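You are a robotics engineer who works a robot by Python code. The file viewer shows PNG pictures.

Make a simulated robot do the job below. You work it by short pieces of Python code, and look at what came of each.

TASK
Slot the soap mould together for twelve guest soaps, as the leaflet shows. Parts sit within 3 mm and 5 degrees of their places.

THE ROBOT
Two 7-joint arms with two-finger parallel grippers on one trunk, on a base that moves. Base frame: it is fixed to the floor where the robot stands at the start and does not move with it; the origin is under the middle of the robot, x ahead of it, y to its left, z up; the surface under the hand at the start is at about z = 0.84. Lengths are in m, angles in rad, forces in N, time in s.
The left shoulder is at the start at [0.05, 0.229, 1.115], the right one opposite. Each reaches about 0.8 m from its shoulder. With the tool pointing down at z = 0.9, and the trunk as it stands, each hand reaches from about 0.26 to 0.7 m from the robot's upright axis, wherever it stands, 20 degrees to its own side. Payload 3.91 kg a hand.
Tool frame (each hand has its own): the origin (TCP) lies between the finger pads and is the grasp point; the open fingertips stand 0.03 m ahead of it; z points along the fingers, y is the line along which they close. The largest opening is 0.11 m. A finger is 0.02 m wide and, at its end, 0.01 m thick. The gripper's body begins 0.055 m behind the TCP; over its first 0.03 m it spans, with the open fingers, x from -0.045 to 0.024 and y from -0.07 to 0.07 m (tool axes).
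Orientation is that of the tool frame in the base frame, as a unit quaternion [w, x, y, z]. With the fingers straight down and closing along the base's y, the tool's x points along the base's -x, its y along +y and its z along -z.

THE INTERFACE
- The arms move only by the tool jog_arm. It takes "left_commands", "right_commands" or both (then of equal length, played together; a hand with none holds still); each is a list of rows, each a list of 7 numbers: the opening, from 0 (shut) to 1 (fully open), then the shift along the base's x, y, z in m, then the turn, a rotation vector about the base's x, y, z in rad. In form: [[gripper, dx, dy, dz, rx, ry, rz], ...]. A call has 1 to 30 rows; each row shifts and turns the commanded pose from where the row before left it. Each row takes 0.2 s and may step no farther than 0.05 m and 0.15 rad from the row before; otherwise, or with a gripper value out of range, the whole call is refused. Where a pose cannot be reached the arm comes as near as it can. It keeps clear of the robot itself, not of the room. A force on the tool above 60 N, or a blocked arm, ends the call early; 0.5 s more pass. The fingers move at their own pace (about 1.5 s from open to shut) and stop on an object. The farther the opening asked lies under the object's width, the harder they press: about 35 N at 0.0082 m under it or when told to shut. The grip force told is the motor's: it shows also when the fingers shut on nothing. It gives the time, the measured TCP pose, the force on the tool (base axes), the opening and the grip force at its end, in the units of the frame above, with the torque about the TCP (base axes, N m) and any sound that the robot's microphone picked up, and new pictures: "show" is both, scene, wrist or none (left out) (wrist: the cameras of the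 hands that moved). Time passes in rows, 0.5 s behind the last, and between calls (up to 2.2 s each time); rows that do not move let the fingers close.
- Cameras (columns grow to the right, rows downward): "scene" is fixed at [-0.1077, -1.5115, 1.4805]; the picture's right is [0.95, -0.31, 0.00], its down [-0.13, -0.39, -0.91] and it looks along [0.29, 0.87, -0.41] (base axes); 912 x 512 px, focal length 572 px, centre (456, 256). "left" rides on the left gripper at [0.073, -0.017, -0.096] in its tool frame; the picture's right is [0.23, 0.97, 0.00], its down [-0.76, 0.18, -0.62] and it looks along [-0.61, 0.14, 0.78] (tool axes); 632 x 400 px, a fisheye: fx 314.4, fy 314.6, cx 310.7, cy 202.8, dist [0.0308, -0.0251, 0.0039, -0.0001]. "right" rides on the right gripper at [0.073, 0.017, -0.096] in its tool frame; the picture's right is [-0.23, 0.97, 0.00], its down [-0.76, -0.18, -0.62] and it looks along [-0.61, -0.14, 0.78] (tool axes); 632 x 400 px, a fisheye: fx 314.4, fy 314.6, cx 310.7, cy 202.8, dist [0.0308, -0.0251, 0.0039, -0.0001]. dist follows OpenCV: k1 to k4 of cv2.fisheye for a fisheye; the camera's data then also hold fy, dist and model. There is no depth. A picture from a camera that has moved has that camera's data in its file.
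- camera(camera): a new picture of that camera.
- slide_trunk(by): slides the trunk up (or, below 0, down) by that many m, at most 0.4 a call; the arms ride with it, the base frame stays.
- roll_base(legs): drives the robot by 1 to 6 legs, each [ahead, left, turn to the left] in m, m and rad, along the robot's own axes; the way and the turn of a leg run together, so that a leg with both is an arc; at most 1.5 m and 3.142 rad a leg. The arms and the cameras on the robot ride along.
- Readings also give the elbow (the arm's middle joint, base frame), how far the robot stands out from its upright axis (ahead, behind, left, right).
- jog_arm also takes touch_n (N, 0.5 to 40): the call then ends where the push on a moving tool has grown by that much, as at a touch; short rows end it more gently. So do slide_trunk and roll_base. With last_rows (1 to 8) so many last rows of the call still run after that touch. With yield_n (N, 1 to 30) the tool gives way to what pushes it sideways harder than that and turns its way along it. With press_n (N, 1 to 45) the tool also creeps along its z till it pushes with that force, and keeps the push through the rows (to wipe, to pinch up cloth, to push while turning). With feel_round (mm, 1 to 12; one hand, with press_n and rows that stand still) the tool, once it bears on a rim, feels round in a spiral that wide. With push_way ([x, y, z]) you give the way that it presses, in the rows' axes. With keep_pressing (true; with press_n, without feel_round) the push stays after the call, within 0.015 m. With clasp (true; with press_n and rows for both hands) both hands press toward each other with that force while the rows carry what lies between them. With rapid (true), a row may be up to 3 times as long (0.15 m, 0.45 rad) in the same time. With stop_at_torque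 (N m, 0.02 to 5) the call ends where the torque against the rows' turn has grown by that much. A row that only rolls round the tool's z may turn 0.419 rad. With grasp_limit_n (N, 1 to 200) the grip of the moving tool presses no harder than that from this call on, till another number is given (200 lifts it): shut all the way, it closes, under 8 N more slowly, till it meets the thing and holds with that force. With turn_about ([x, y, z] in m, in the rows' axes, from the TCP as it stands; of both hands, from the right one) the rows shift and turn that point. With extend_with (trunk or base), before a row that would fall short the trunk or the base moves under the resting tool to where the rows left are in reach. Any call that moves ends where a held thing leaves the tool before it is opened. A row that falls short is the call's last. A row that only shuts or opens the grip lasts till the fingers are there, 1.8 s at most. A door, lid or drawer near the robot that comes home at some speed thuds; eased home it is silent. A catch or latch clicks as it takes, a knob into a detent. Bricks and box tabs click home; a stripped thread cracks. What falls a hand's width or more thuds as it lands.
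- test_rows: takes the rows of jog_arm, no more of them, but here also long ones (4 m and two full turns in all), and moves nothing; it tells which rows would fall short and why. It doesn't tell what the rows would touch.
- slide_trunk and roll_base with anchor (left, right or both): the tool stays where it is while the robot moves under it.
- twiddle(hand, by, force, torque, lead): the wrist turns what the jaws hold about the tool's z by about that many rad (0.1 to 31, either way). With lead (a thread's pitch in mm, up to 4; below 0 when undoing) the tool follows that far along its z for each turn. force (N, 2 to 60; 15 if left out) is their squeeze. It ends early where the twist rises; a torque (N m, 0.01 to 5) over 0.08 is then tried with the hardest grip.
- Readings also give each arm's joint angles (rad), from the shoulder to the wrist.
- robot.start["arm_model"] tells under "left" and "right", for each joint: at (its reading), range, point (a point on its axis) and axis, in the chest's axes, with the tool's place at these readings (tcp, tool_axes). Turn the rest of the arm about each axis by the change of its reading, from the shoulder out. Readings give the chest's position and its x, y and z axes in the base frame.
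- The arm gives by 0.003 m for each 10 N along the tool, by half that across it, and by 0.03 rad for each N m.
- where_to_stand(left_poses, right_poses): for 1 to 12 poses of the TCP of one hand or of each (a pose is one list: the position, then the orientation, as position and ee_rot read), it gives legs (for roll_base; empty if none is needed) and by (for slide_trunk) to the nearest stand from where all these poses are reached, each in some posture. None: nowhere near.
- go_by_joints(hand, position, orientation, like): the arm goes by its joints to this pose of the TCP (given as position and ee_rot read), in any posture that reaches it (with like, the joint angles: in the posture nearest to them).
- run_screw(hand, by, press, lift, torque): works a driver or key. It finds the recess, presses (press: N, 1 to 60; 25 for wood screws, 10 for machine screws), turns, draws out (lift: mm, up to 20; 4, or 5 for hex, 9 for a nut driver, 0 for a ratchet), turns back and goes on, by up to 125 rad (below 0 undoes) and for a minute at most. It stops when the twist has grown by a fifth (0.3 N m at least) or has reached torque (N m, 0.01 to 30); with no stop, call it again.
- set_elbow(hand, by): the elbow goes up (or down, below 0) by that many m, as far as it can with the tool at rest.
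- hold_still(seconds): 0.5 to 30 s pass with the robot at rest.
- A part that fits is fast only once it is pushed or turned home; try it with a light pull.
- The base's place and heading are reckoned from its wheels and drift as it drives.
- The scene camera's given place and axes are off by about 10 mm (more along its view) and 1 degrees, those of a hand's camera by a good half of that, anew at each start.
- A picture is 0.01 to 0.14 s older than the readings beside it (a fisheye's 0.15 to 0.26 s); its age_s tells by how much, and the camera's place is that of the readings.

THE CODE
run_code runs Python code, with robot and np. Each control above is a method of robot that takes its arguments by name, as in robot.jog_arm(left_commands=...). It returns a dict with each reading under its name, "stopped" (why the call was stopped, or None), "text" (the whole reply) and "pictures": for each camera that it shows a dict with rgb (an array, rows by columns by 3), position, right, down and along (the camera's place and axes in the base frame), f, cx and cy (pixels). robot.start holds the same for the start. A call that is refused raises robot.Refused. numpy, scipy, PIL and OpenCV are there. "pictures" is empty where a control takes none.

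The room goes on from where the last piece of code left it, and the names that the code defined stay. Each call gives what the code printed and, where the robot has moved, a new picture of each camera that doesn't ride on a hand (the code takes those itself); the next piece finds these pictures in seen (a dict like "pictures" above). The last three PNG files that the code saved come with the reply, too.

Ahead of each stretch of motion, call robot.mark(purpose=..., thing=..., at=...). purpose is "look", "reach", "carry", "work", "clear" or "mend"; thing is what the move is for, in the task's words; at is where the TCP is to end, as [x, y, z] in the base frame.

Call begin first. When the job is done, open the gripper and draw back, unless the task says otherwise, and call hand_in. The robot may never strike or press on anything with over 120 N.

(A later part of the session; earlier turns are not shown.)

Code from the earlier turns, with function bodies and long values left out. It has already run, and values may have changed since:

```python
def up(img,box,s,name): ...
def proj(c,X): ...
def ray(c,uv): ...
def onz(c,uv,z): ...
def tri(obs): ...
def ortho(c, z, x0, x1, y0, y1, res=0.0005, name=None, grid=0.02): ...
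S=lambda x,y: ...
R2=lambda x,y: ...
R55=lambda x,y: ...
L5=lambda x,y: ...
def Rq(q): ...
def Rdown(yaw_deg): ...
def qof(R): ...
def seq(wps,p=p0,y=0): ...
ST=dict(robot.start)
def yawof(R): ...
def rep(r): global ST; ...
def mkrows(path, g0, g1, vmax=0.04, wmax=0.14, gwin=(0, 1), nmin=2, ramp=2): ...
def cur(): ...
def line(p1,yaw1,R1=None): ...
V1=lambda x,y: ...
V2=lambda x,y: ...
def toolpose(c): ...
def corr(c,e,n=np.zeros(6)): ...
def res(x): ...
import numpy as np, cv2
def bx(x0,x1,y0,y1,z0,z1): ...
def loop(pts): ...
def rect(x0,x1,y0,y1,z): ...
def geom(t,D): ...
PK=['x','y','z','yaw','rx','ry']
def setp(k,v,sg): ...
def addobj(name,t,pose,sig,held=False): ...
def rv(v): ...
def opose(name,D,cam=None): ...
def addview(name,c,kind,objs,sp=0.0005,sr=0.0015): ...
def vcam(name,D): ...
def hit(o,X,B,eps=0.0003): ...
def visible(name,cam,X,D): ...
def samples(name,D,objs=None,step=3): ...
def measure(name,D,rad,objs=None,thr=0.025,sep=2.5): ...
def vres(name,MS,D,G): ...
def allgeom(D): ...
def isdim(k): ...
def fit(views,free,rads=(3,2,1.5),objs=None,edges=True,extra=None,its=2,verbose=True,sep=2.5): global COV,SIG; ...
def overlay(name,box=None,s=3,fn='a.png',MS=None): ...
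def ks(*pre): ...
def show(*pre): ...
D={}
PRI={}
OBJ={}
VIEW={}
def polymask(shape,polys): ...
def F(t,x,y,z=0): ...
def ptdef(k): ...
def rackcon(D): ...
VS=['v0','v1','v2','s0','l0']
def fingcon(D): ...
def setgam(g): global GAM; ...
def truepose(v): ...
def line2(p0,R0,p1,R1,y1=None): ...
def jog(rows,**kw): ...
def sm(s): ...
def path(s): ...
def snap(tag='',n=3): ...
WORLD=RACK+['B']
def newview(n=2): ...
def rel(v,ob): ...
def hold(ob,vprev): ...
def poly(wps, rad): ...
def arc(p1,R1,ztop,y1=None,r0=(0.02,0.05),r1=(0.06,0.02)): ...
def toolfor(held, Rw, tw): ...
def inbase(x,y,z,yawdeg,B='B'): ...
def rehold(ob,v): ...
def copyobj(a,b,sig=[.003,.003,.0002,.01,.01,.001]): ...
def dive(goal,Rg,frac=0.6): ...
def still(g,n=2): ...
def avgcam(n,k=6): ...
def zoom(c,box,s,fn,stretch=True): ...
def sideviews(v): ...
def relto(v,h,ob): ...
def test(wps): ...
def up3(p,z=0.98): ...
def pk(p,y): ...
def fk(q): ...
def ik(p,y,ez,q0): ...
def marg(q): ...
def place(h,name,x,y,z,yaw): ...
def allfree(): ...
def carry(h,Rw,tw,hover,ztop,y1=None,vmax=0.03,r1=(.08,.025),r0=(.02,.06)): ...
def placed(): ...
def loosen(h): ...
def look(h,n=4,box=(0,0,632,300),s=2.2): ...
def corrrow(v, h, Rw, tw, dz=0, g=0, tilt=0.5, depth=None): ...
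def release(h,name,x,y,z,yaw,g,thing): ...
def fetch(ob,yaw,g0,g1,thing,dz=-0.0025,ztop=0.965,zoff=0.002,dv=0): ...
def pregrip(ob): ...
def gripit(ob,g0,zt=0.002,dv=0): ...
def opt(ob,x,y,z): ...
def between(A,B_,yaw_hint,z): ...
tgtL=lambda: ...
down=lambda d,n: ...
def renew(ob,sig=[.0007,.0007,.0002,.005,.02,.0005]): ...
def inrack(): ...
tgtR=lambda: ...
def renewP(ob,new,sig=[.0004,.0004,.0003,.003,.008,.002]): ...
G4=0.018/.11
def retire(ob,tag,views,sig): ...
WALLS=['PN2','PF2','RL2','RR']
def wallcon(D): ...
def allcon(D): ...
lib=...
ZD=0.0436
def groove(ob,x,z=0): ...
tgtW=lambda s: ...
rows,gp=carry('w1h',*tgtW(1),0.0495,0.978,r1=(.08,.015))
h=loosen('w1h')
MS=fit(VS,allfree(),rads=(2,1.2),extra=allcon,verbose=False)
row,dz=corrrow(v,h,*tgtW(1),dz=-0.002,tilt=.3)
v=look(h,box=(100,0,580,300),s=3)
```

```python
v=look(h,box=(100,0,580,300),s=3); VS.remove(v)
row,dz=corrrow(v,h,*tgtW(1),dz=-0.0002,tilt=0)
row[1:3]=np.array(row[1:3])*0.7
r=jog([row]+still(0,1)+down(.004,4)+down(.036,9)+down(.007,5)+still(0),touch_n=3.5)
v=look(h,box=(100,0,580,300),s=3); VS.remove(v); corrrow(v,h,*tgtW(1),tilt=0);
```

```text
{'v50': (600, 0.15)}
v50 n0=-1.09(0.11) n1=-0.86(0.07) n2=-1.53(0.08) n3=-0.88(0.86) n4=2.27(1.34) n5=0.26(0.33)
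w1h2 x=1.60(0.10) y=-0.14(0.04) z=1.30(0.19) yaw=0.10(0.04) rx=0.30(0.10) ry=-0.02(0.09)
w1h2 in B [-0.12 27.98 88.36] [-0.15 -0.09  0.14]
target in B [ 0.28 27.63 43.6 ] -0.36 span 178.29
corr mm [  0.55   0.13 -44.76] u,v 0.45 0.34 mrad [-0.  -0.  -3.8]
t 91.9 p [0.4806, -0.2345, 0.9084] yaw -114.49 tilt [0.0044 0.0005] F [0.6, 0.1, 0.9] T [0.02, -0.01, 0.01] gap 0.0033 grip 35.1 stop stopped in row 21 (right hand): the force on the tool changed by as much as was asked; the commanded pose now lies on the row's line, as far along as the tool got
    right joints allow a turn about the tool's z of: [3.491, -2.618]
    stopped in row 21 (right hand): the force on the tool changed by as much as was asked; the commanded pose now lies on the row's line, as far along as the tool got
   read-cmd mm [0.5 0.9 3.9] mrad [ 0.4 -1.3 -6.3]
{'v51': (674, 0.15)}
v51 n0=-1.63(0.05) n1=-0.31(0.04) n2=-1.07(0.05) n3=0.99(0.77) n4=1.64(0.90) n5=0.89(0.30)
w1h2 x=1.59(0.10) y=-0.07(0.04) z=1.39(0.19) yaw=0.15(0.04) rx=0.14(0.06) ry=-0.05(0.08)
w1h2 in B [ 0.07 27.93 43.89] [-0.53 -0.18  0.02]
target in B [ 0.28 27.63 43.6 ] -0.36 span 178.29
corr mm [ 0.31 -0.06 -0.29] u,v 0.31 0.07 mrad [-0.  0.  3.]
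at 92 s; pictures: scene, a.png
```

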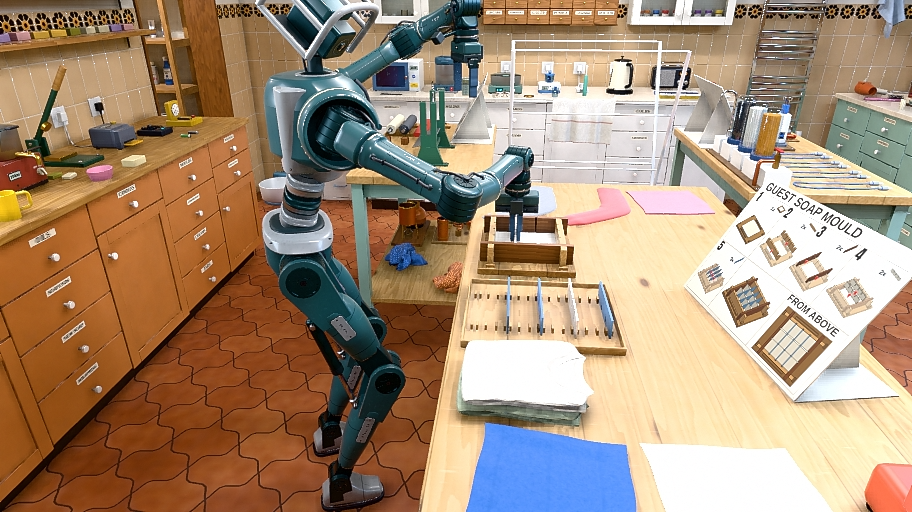

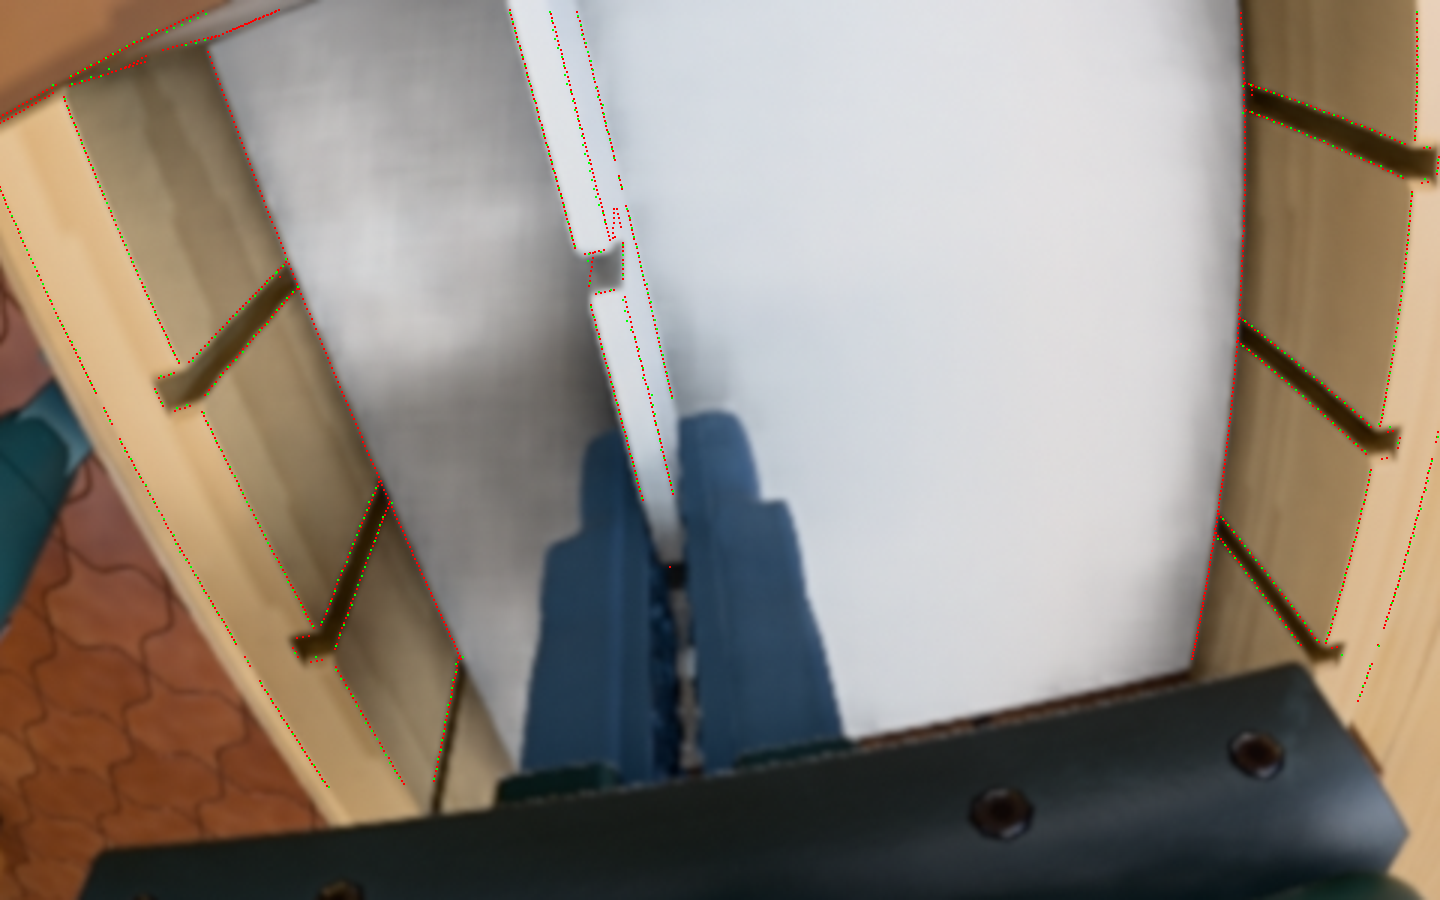

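```python
v=release(h,'WN',0.0002,.0279,ZD,-0.45,G4,'first white divider of the soap mould')
r=fetch('w2',-113.8,G4,G4,'second white divider of the soap mould',zoff=0,ztop=0.968)
v=pregrip('w2'); print(ST['right_joint angles'])
```

```text
t 92.4 p [0.4806, -0.2346, 0.9084] yaw -114.49 tilt [0.0044 0.0005] F [-0.1, 0.4, 0.0] T [0.01, -0.01, -0.03] gap 0.0187 grip 0.2 stop None
    left_mean force: [0.39, -0.31, 0.13]
    right_mean force: [0.04, -0.07, -0.01]
    right joints allow a turn about the tool's z of: [3.491, -2.618]
   read-cmd mm [0.7 0.7 1.3] mrad [-0.7 -1.4 -2.4]
{'v52': (664, 0.17)}
WN in B [-0.56 27.94 41.96] [-0.47  0.02  0.5 ]
18 every row is in reach
t 96.3 p [0.4619, -0.5801, 0.8875] yaw -113.92 tilt [0.0023 0.0039] F [0.4, 0.2, 0.3] T [0.01, 0.03, 0.02] gap 0.0187 grip 0.0 stop None
    right joints allow a turn about the tool's z of: [4.363, -1.571]
   read-cmd mm [ 0.7 -0.4  1.8] mrad [ 3.9 -2.3 -4.5]
{'v53': (916, 0.16)}
before grip [-1.02  0.42  1.37] [0.23 0.27 0.04]
[0.97, 1.147, -1.033, 1.009, -1.758, 1.428, -1.344]
at 96 s; pictures: scene, b.png, a.png
```

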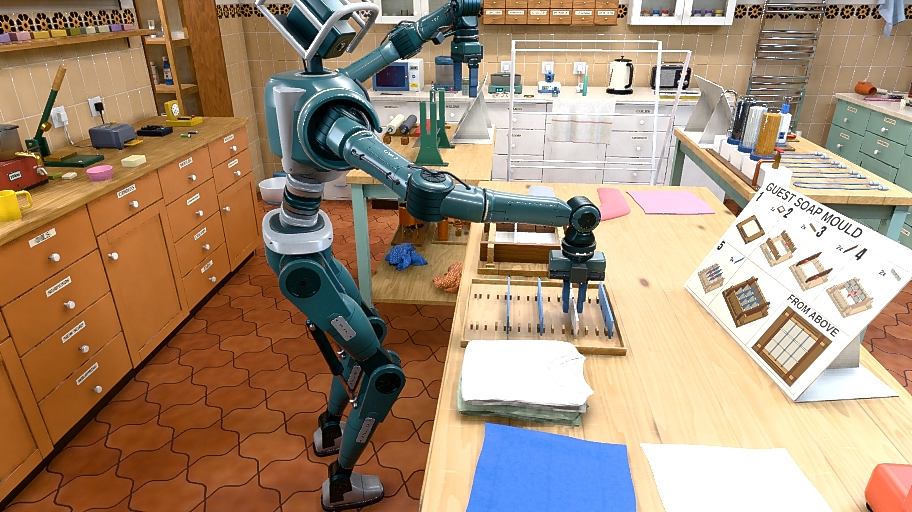

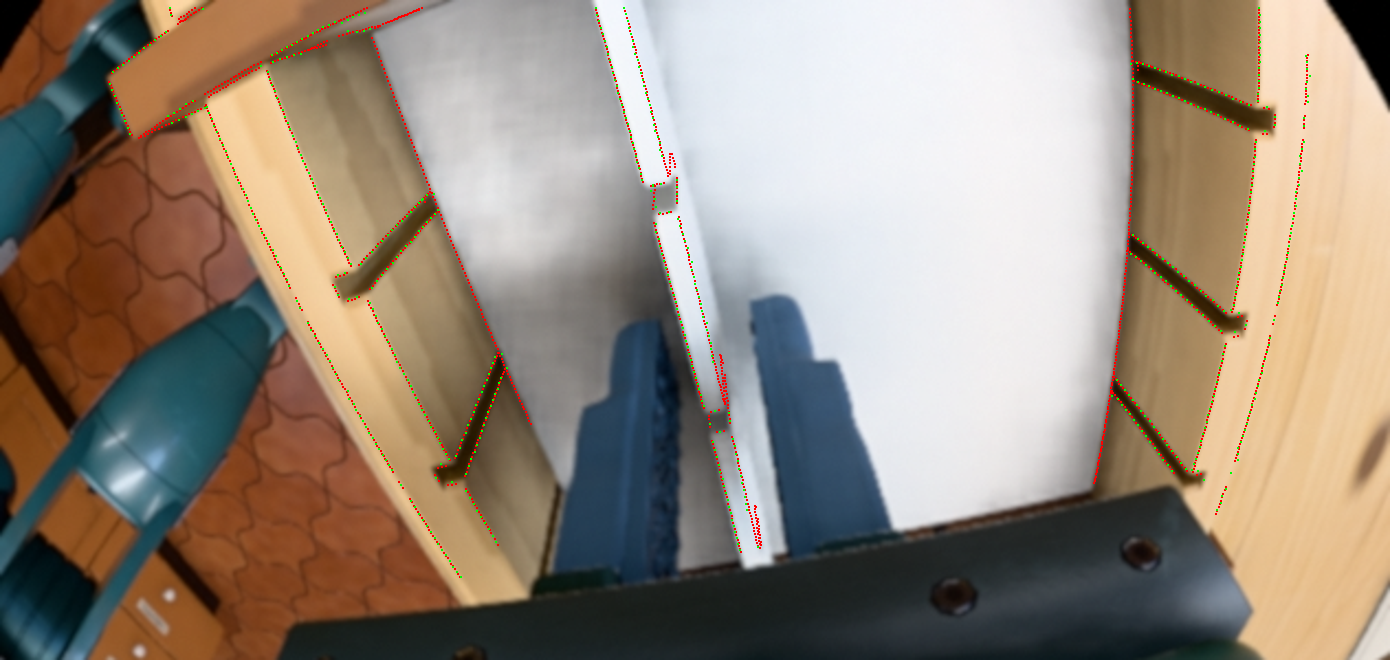

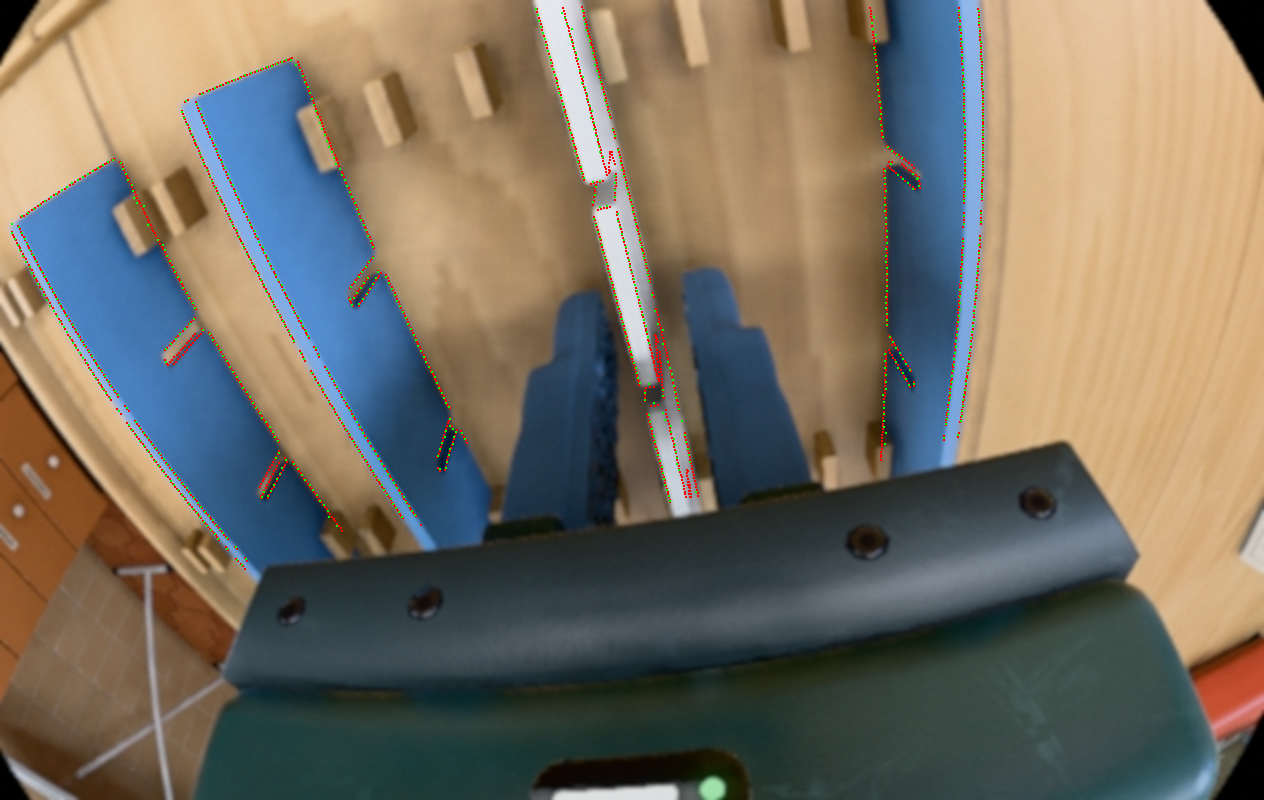

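```python
def seatprior(o): setp(o+'.z',D['B.z']+.0438,.0002); setp(o+'.ry',0,.001)
seatprior('WN'); fit(['v52'],ks('v52','WN'),rads=(2,1.5)); relto('v52','WN','B')
v=gripit('w2',G4)
rows,gp=carry('w2h',*tgtW(-1),0.0485,0.978,r1=(.08,.015))
assert 0.002<ST['right_finger_gap']<0.005
robot.mark(purpose='carry',thing='second white divider of the soap mould',at=gp)
r=jog(rows); print(ST['right_joint angles'])
```

```text
{'v52': (734, 0.17)}
WN in B [4.000e-02 2.776e+01 4.367e+01] [-0.49  0.    0.18]
{'v54': (922, 0.16)}
before grip [-1.02  0.43  1.38] [0.24 0.27 0.03]
corr [-0.57 -0.69 -0.53] 0.0006
t 97.1 p [0.462, -0.5801, 0.8875] yaw -113.92 tilt [0.0023 0.0039] F [-0.2, 0.2, 0.8] T [-0.02, 0.02, 0.02] gap 0.0034 grip 35.2 stop None
    left_mean force: [0.19, -0.04, 0.0]
    right_mean force: [0.03, 0.09, 0.15]
    right joints allow a turn about the tool's z of: [4.363, -1.571]
   read-cmd mm [ 0.8 -0.4  1.8] mrad [ 3.9 -2.3 -4.5]
{'v55': (876, 0.14)}
v55 n0=0.18(0.04) n1=0.02(0.04) n2=-0.35(0.04) n3=-1.58(0.71) n4=0.27(0.53) n5=0.71(0.37)
w2h x=-0.44(0.10) y=0.02(0.06) z=1.53(0.19) yaw=0.11(0.06) rx=0.09(0.07) ry=0.23(0.06)
target in B [  0.4  -28.03  43.6 ] -0.36 span 178.48
21 every row is in reach [ 0.5322 -0.2557  0.9067] -114.14672452175289
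t 101.4 p [0.5319, -0.2548, 0.9567] yaw -113.92 tilt [0.0023 0.0039] F [0.5, -0.2, 0.0] T [-0.03, -0.01, 0.01] gap 0.0034 grip 35.6 stop None
    left_mean force: [-0.03, -0.06, 0.41]
    right_mean force: [0.07, -0.38, -0.62]
    right joints allow a turn about the tool's z of: [3.665, -2.443]
   read-cmd mm [-0.3  0.9  1.5] mrad [0.8 0.8 3.9]
[1.164, 0.705, -1.089, 1.442, -1.906, 1.724, -0.518]
at 101 s; pictures: scene, a.png
```

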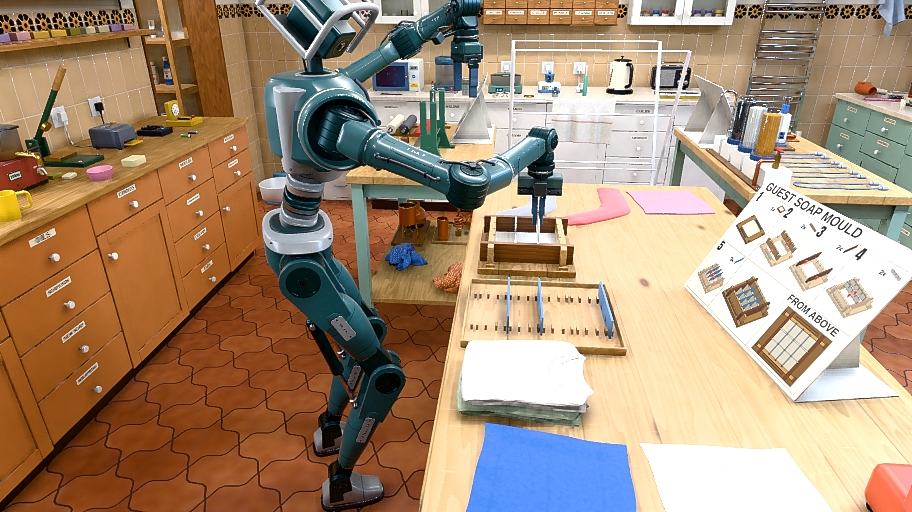

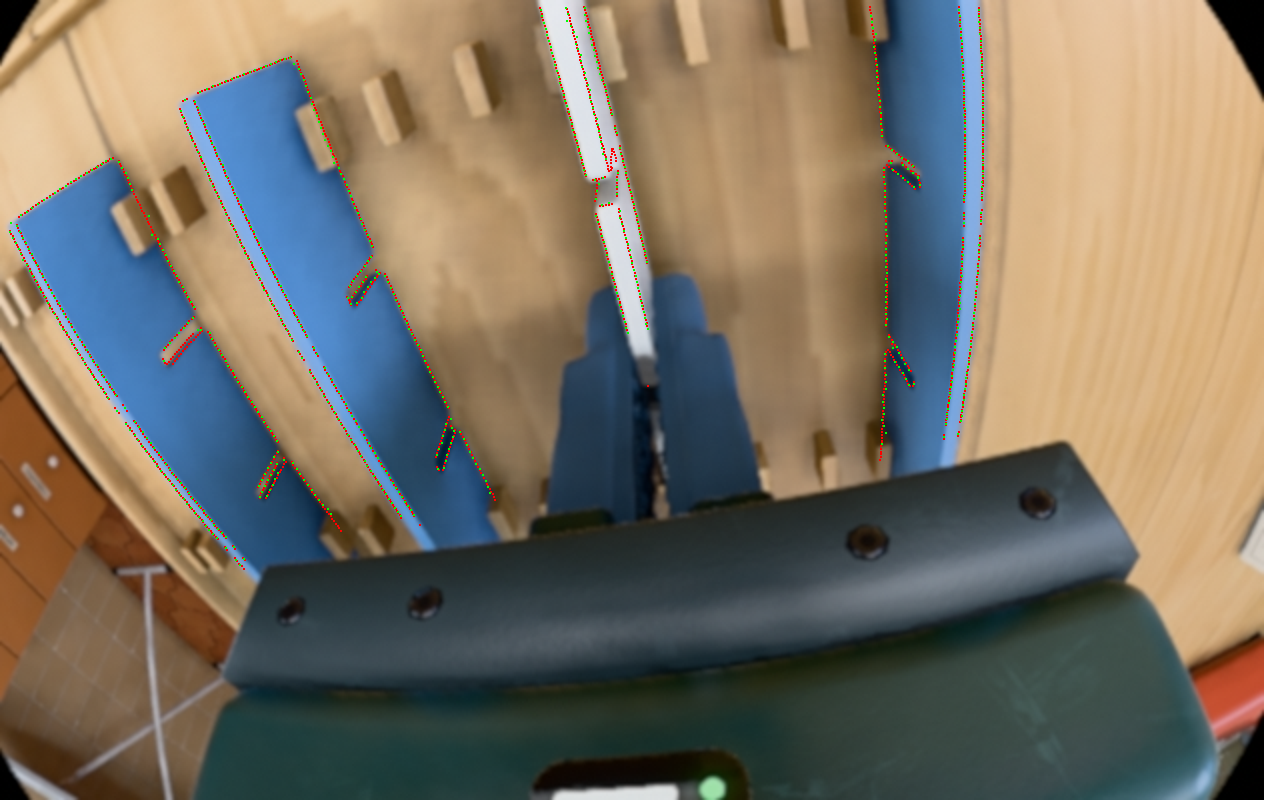

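```python
assert ST['right_finger_gap']>0.002
h=loosen('w2h'); setp(h+'.yaw',np.radians(.15),.0015); setp(h+'.y',-.0001,.00015); setp(h+'.rx',np.radians(.15),.002)
v=look(h)
MS=fit(['v44','v48','v52',v],ks('v44','v48','v52',v,h,'WN',*WALLS),rads=(2,1.2),extra=wallcon)
for o in WALLS+['WN',h]: relto(v,o,'B')
overlay(v,(50,0,530,300),s=3,MS=MS); corrrow(v,h,*tgtW(-1),tilt=.3);
```

```text
{'v56': (847, 0.18)}
v56 n0=0.10(0.06) n1=-0.19(0.06) n2=-1.73(0.06) n3=0.64(0.69) n4=0.81(0.78) n5=-0.12(0.31)
w2h2 x=-0.44(0.10) y=-0.07(0.05) z=1.49(0.19) yaw=0.13(0.06) rx=0.16(0.10) ry=0.24(0.09)
w2h2 in B [  0.58 -27.45  91.49] [-0.01  0.07  0.08]
{'v44': (738, 0.14), 'v48': (630, 0.14), 'v52': (725, 0.15), 'v56': (851, 0.16)}
PN2 in B [ 0.42 88.71 43.52] [ 1.7975e+02 -2.0000e-02  4.0000e-02]
PF2 in B [  0.45 -89.01  43.43] [-0.24  0.01  0.12]
RL2 in B [93.73 -0.85 43.96] [ 9.016e+01 -2.000e-02 -1.500e-01]
RR in B [-93.15   0.37  43.63] [-8.999e+01  1.000e-02 -4.300e-01]
WN in B [1.000e-02 2.785e+01 4.379e+01] [-0.48  0.01  0.06]
w2h2 in B [  0.65 -27.24  91.73] [-0.01  0.06 -0.08]
target in B [  0.33 -28.08  43.6 ] -0.4 span 178.23
corr mm [  0.63  -0.58 -48.14] u,v 0.81 -0.28 mrad [ 0.5  0.3 -6.7]
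at 101 s; pictures: a.png
```

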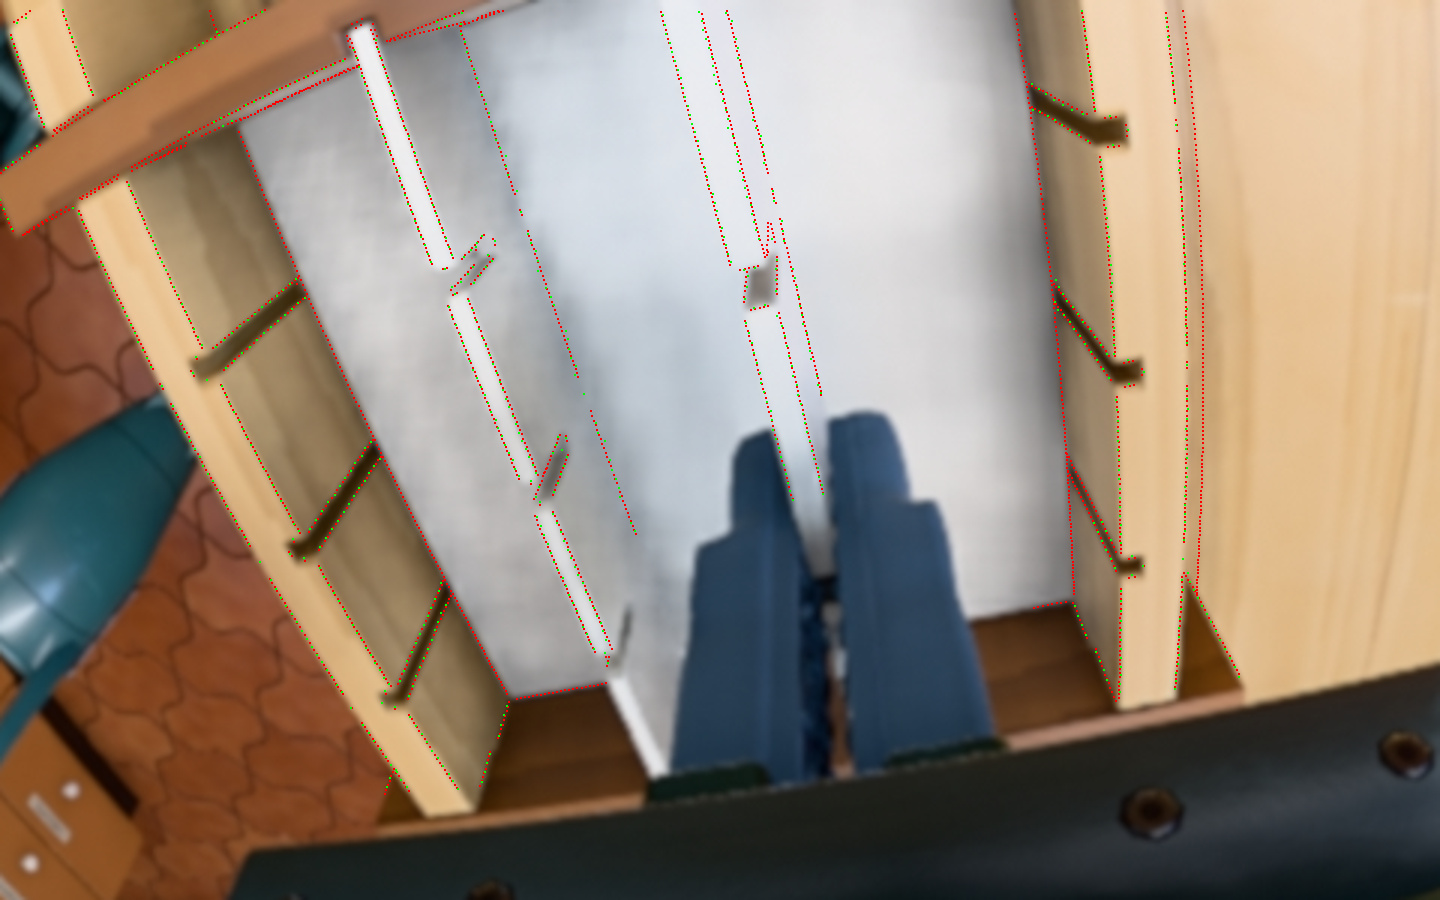

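```python
row,dz=corrrow(v,h,*tgtW(-1),dz=-0.0018,tilt=.3)
row[1:3]=np.array(row[1:3])*0.8
r=jog([row]+down(.0012,1)+still(0,3),touch_n=3)
v=look(h,box=(50,0,530,300),s=3); VS.remove(v); corrrow(v,h,*tgtW(-1),tilt=0);
```

```text
target in B [  0.33 -28.08  43.6 ] -0.4 span 178.23
corr mm [  0.63  -0.58 -48.14] u,v 0.81 -0.28 mrad [ 0.5  0.3 -6.7]
t 102.6 p [0.5328, -0.2545, 0.9528] yaw -114.34 tilt [0.0044 0.0005] F [-0.6, 0.6, -0.3] T [-0.02, -0.02, 0.01] gap 0.0034 grip 35.6 stop None
    left_mean force: [-0.24, -0.15, 0.14]
    right_mean force: [0.1, 0.23, 0.02]
    right joints allow a turn about the tool's z of: [3.665, -2.443]
   read-cmd mm [0.8 1.1 0.9] mrad [-1.1  0.4 -2.5]
{'v57': (879, 0.16)}
v57 n0=-1.20(0.06) n1=-0.21(0.06) n2=-1.04(0.06) n3=-0.96(0.66) n4=-3.31(0.73) n5=1.21(0.29)
w2h2 x=-0.44(0.09) y=-0.05(0.05) z=1.50(0.19) yaw=0.13(0.06) rx=0.15(0.10) ry=0.24(0.09)
w2h2 in B [ -0.53 -28.15  88.38] [-0.55  0.02 -0.08]
target in B [  0.33 -28.08  43.6 ] -0.4 span 178.23
corr mm [  0.23   0.86 -44.78] u,v -0.13 0.88 mrad [0.  0.  2.6]
at 103 s; pictures: scene, a.png
```

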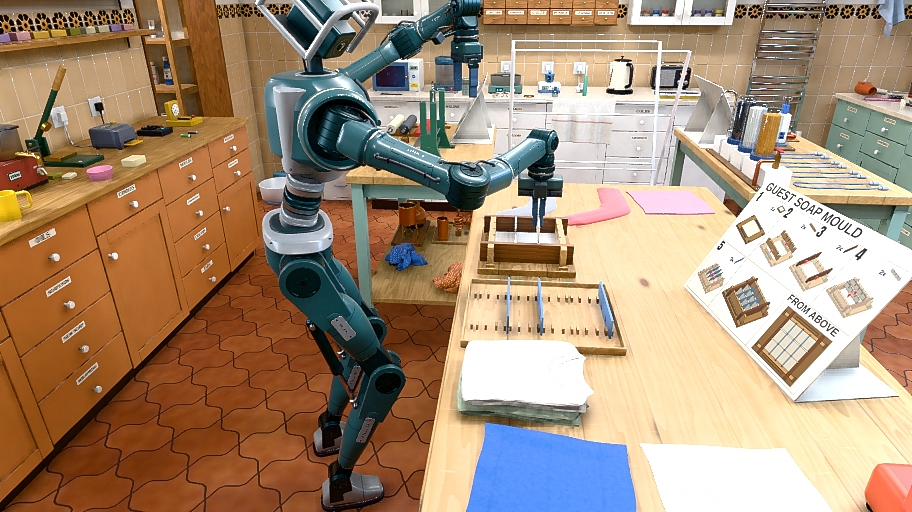

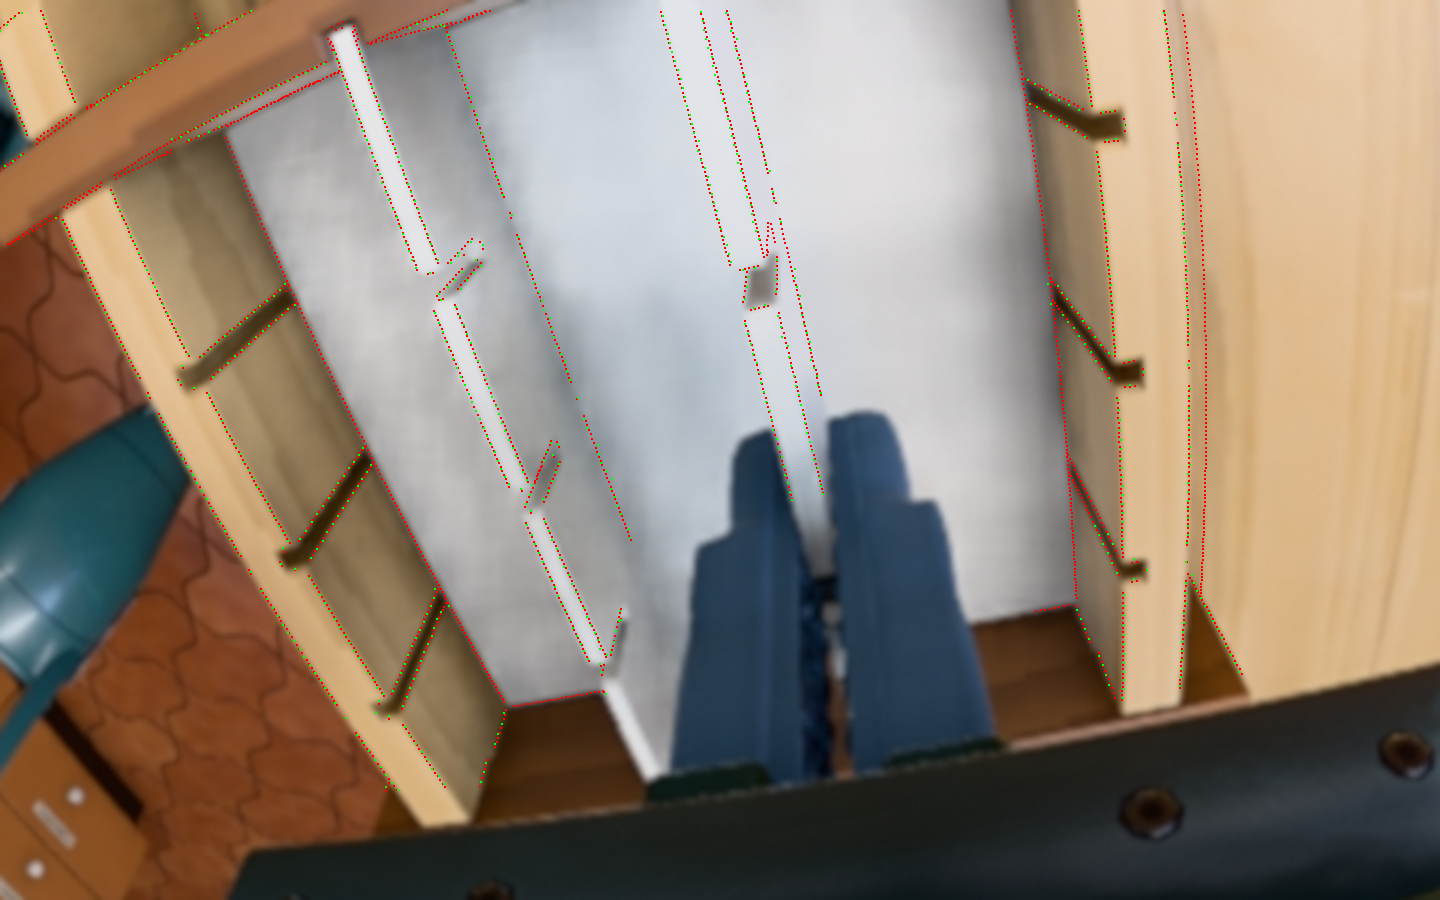

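```python
v=look(h,box=(50,0,530,300),s=3); VS.remove(v)
row,dz=corrrow(v,h,*tgtW(-1),dz=-0.0002,tilt=0)
row[1:3]=np.array(row[1:3])*0.7; row[6]*=.5
r=jog([row]+still(0,1)+down(.004,4)+down(.036,9)+down(.007,5)+still(0),touch_n=3.5)
v=look(h,box=(50,0,530,300),s=3); VS.remove(v); corrrow(v,h,*tgtW(-1),tilt=0);
```

```text
{'v58': (879, 0.16)}
v58 n0=-1.22(0.06) n1=-0.21(0.06) n2=-1.03(0.06) n3=-0.97(0.66) n4=-3.52(0.73) n5=1.24(0.29)
w2h2 x=-0.42(0.09) y=-0.06(0.05) z=1.49(0.19) yaw=0.13(0.06) rx=0.13(0.09) ry=0.24(0.09)
w2h2 in B [ -0.52 -28.15  88.38] [-0.54  0.02 -0.11]
target in B [  0.33 -28.08  43.6 ] -0.4 span 178.23
corr mm [  0.21   0.85 -44.79] u,v -0.14 0.86 mrad [0.  0.  2.6]
t 107.4 p [0.533, -0.2547, 0.9078] yaw -114.34 tilt [0.0044 0.0005] F [0.6, 0.4, -0.1] T [0.05, 0.02, 0.02] gap 0.0034 grip 35.1 stop stopped in row 21 (right hand): the force on the tool changed by as much as was asked; the commanded pose now lies on the row's line, as far along as the tool got
    right joints allow a turn about the tool's z of: [3.84, -2.443]
    stopped in row 21 (right hand): the force on the tool changed by as much as was asked; the commanded pose now lies on the row's line, as far along as the tool got
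   read-cmd mm [1.  1.3 3.5] mrad [-1.4  1.2 -1.1]
{'v59': (943, 0.16)}
v59 n0=0.25(0.03) n1=-0.66(0.03) n2=-0.71(0.04) n3=-1.38(0.65) n4=-0.43(0.55) n5=1.76(0.29)
w2h2 x=-0.41(0.10) y=-0.01(0.05) z=1.52(0.19) yaw=0.21(0.05) rx=0.09(0.06) ry=0.23(0.09)
w2h2 in B [  0.09 -27.8   43.35] [-0.43  0.05 -0.05]
target in B [  0.33 -28.08  43.6 ] -0.4 span 178.23
corr mm [0.33 0.16 0.25] u,v 0.24 0.28 mrad [0.  0.  0.6]
at 107 s; pictures: scene, a.png
```

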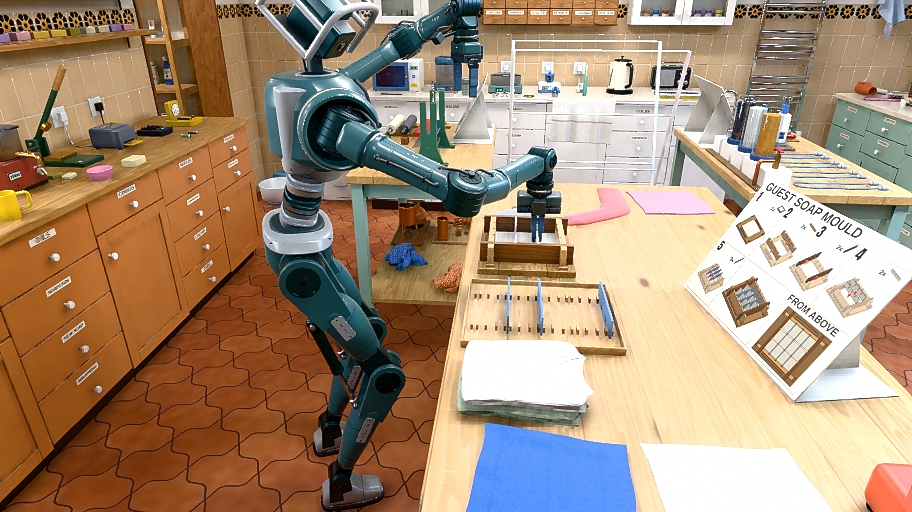

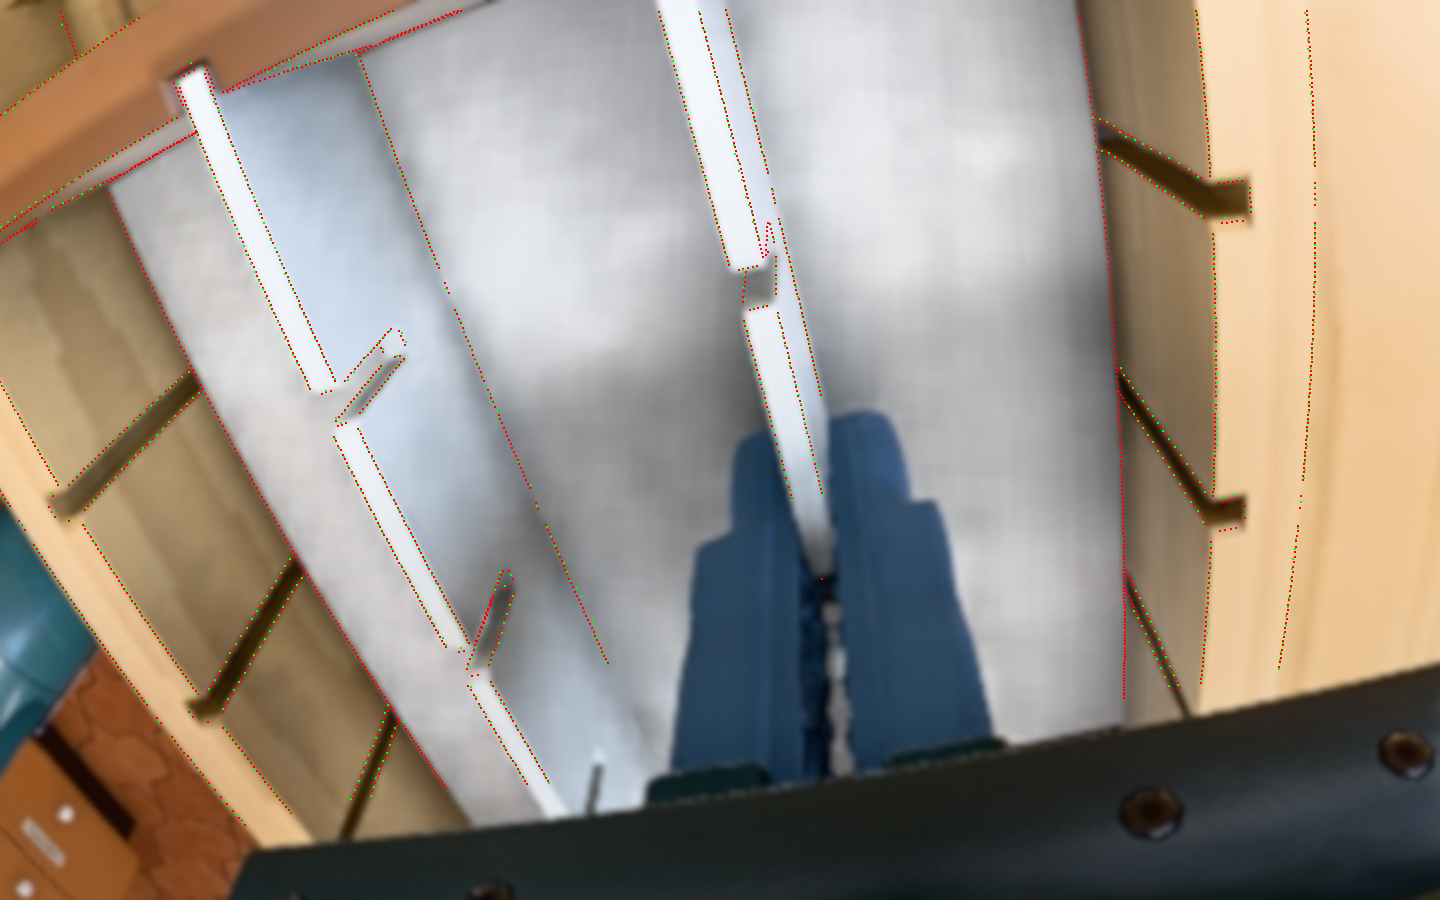

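```python
def place(h,name,x,y,z,yaw):
    WORLD.remove(h); R,t=inbase(x,y,z,yaw)
    addobj(name,OBJ[h]['t'],[*t,D['B.yaw']+np.radians(yaw),0,0],[.0006,.0006,.002,.004,.008,.005]); WORLD.append(name); seatprior(name)
v=release(h,'WF',0.0001,-.0279,ZD,-0.43,G4,'second white divider of the soap mould'); MV=['v44','v48','v52','v56',v]
r=fetch('b1',-113.8,G4,G4,'first blue divider of the soap mould',zoff=0.001,ztop=0.968)
v=pregrip('b1'); print(ST['right_joint angles'])
```

```text
t 107.9 p [0.5329, -0.2547, 0.9077] yaw -114.34 tilt [0.0044 0.0005] F [0.3, -0.4, 0.6] T [0.01, 0.0, -0.01] gap 0.0188 grip 0.0 stop None
    left_mean force: [0.1, 0.05, -0.11]
    right_mean force: [0.28, 0.03, 0.29]
    right joints allow a turn about the tool's z of: [3.84, -2.443]
   read-cmd mm [1.  1.2 1.2] mrad [-1.3 -0.8 -0.4]
{'v60': (1008, 0.18)}
WF in B [  0.24 -27.89  43.64] [-0.43  0.    0.06]
18 every row is in reach
t 111.7 p [0.3386, -0.5238, 0.8893] yaw -113.92 tilt [0.0034 0.0022] F [0.9, 0.4, 0.5] T [-0.03, -0.01, -0.02] gap 0.0188 grip 0.0 stop None
    right joints allow a turn about the tool's z of: [4.014, -1.92]
   read-cmd mm [1.8 1.4 3.5] mrad [ 2.2 -3.3 -5.2]
{'v61': (497, 0.17)}
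before grip [-0.25  0.78 -0.75] [ 0.16  0.31 -0.02]
[0.735, 1.607, -1.136, 1.719, -1.602, 1.166, -1.031]
at 112 s; pictures: scene, b.png, a.png
```

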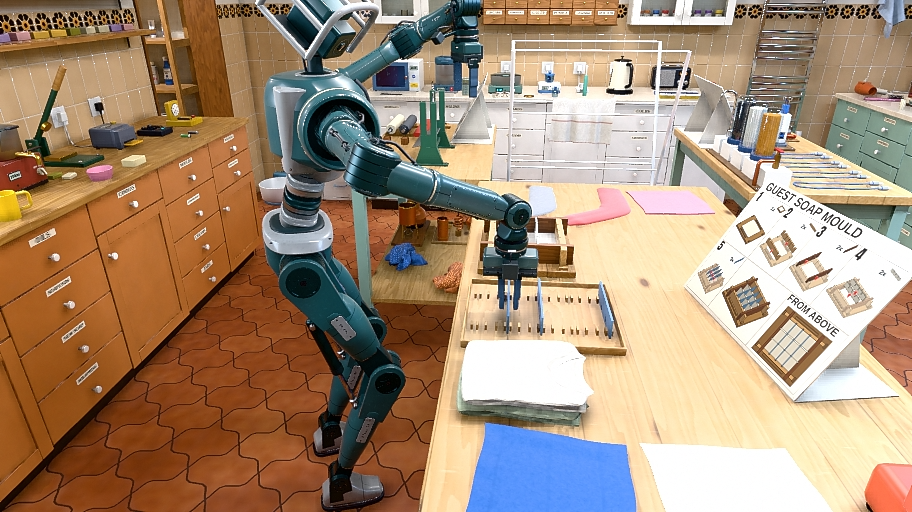

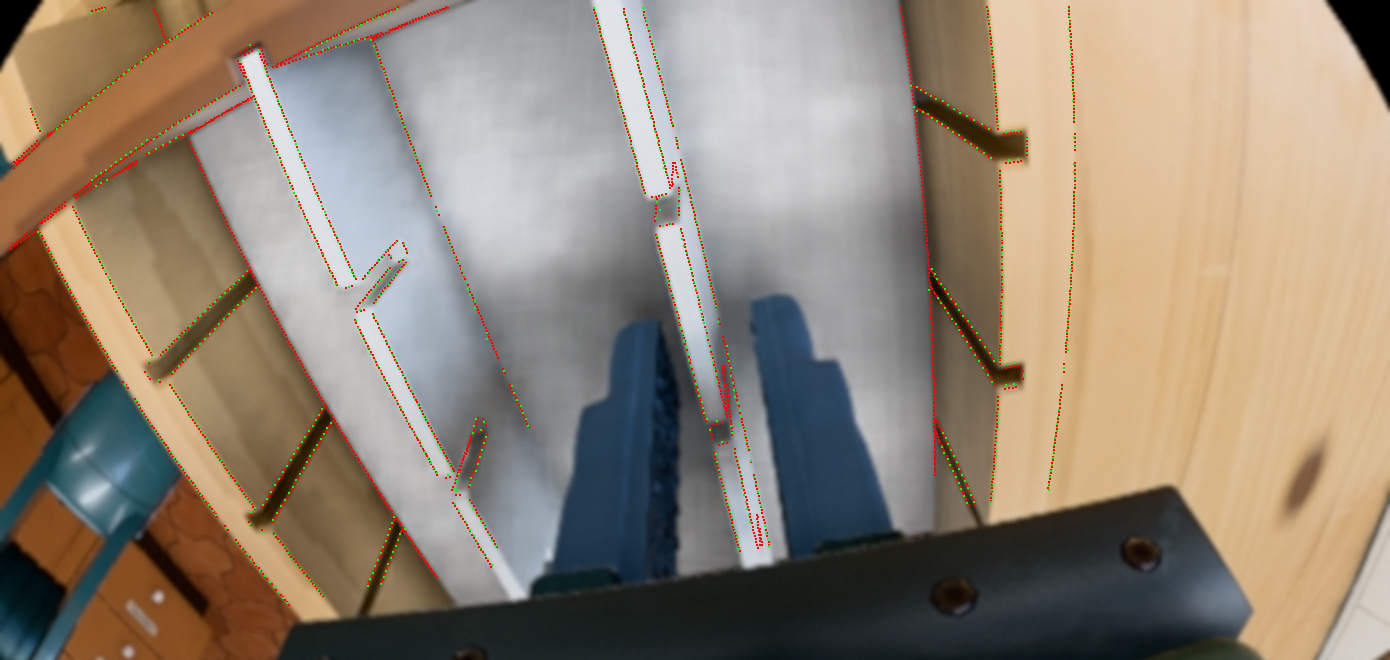

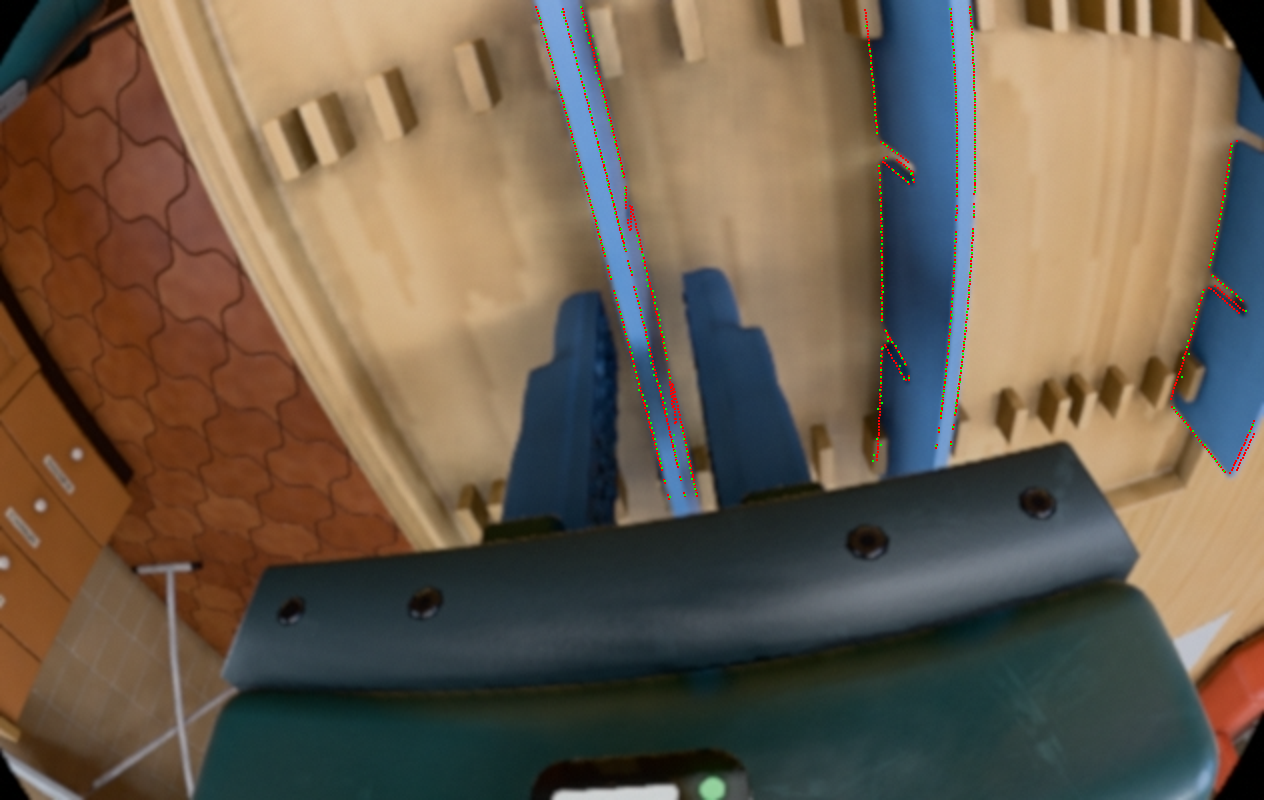

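```python
cam=vcam(v,D); Rb2,tb2=opose('b2',D)
for u in [(456,47),(472,43),(493,108),(474,113),(765,0),(786,46),(803,44),(822,452),(833,450),(824,486),(836,484)]:
    print(u,(((onz(cam,R2(*u),D['zr']+.012)-tb2)@Rb2)*1000).round(1))
lib=lib.replace("    if t=='base':","""    if t=='rack':
        for i,T in enumerate([.004,.014]*4+[.004]):
            yc=(4-i)*g('P')
            for s in(1,-1):
                y0=yc+s*(T/2+g('PC')); y1=y0+s*g('PT')
                for q in(1,-1):
                    x0=q*g('PV')-g('PL')/2; x1=x0+g('PL'); h=g('PH')
                    Ed+=rect(x0,x1,y0,y1,h)+[[[x,y,0],[x,y,h]] for x in(x0,x1) for y in(y0,y1)]; B.append(bx(x0,x1,y0,y1,0,h))
        return np.array(Ed),np.array(B)
    if t=='base':""").replace("TYPES=['base',","TYPES=['rack','base',"); exec(lib)
```

```text
(456, 47) [ 73.6  92.6 -31.7]
(472, 43) [ 73.3  89.  -31.7]
(493, 108) [ 58.2  88.9 -31.7]
(474, 113) [ 58.3  93.3 -31.7]
(765, 0) [ 68.8  28.  -31.8]
(786, 46) [ 58.2  25.1 -31.8]
(803, 44) [ 58.2  21.4 -31.8]
(822, 452) [-58.9  24.7 -31.8]
(833, 450) [-58.9  21.1 -31.8]
(824, 486) [-74.3  24.2 -31.8]
(836, 484) [-74.4  20.1 -31.8]
at 112 s; pictures: none, as the robot has not moved
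```

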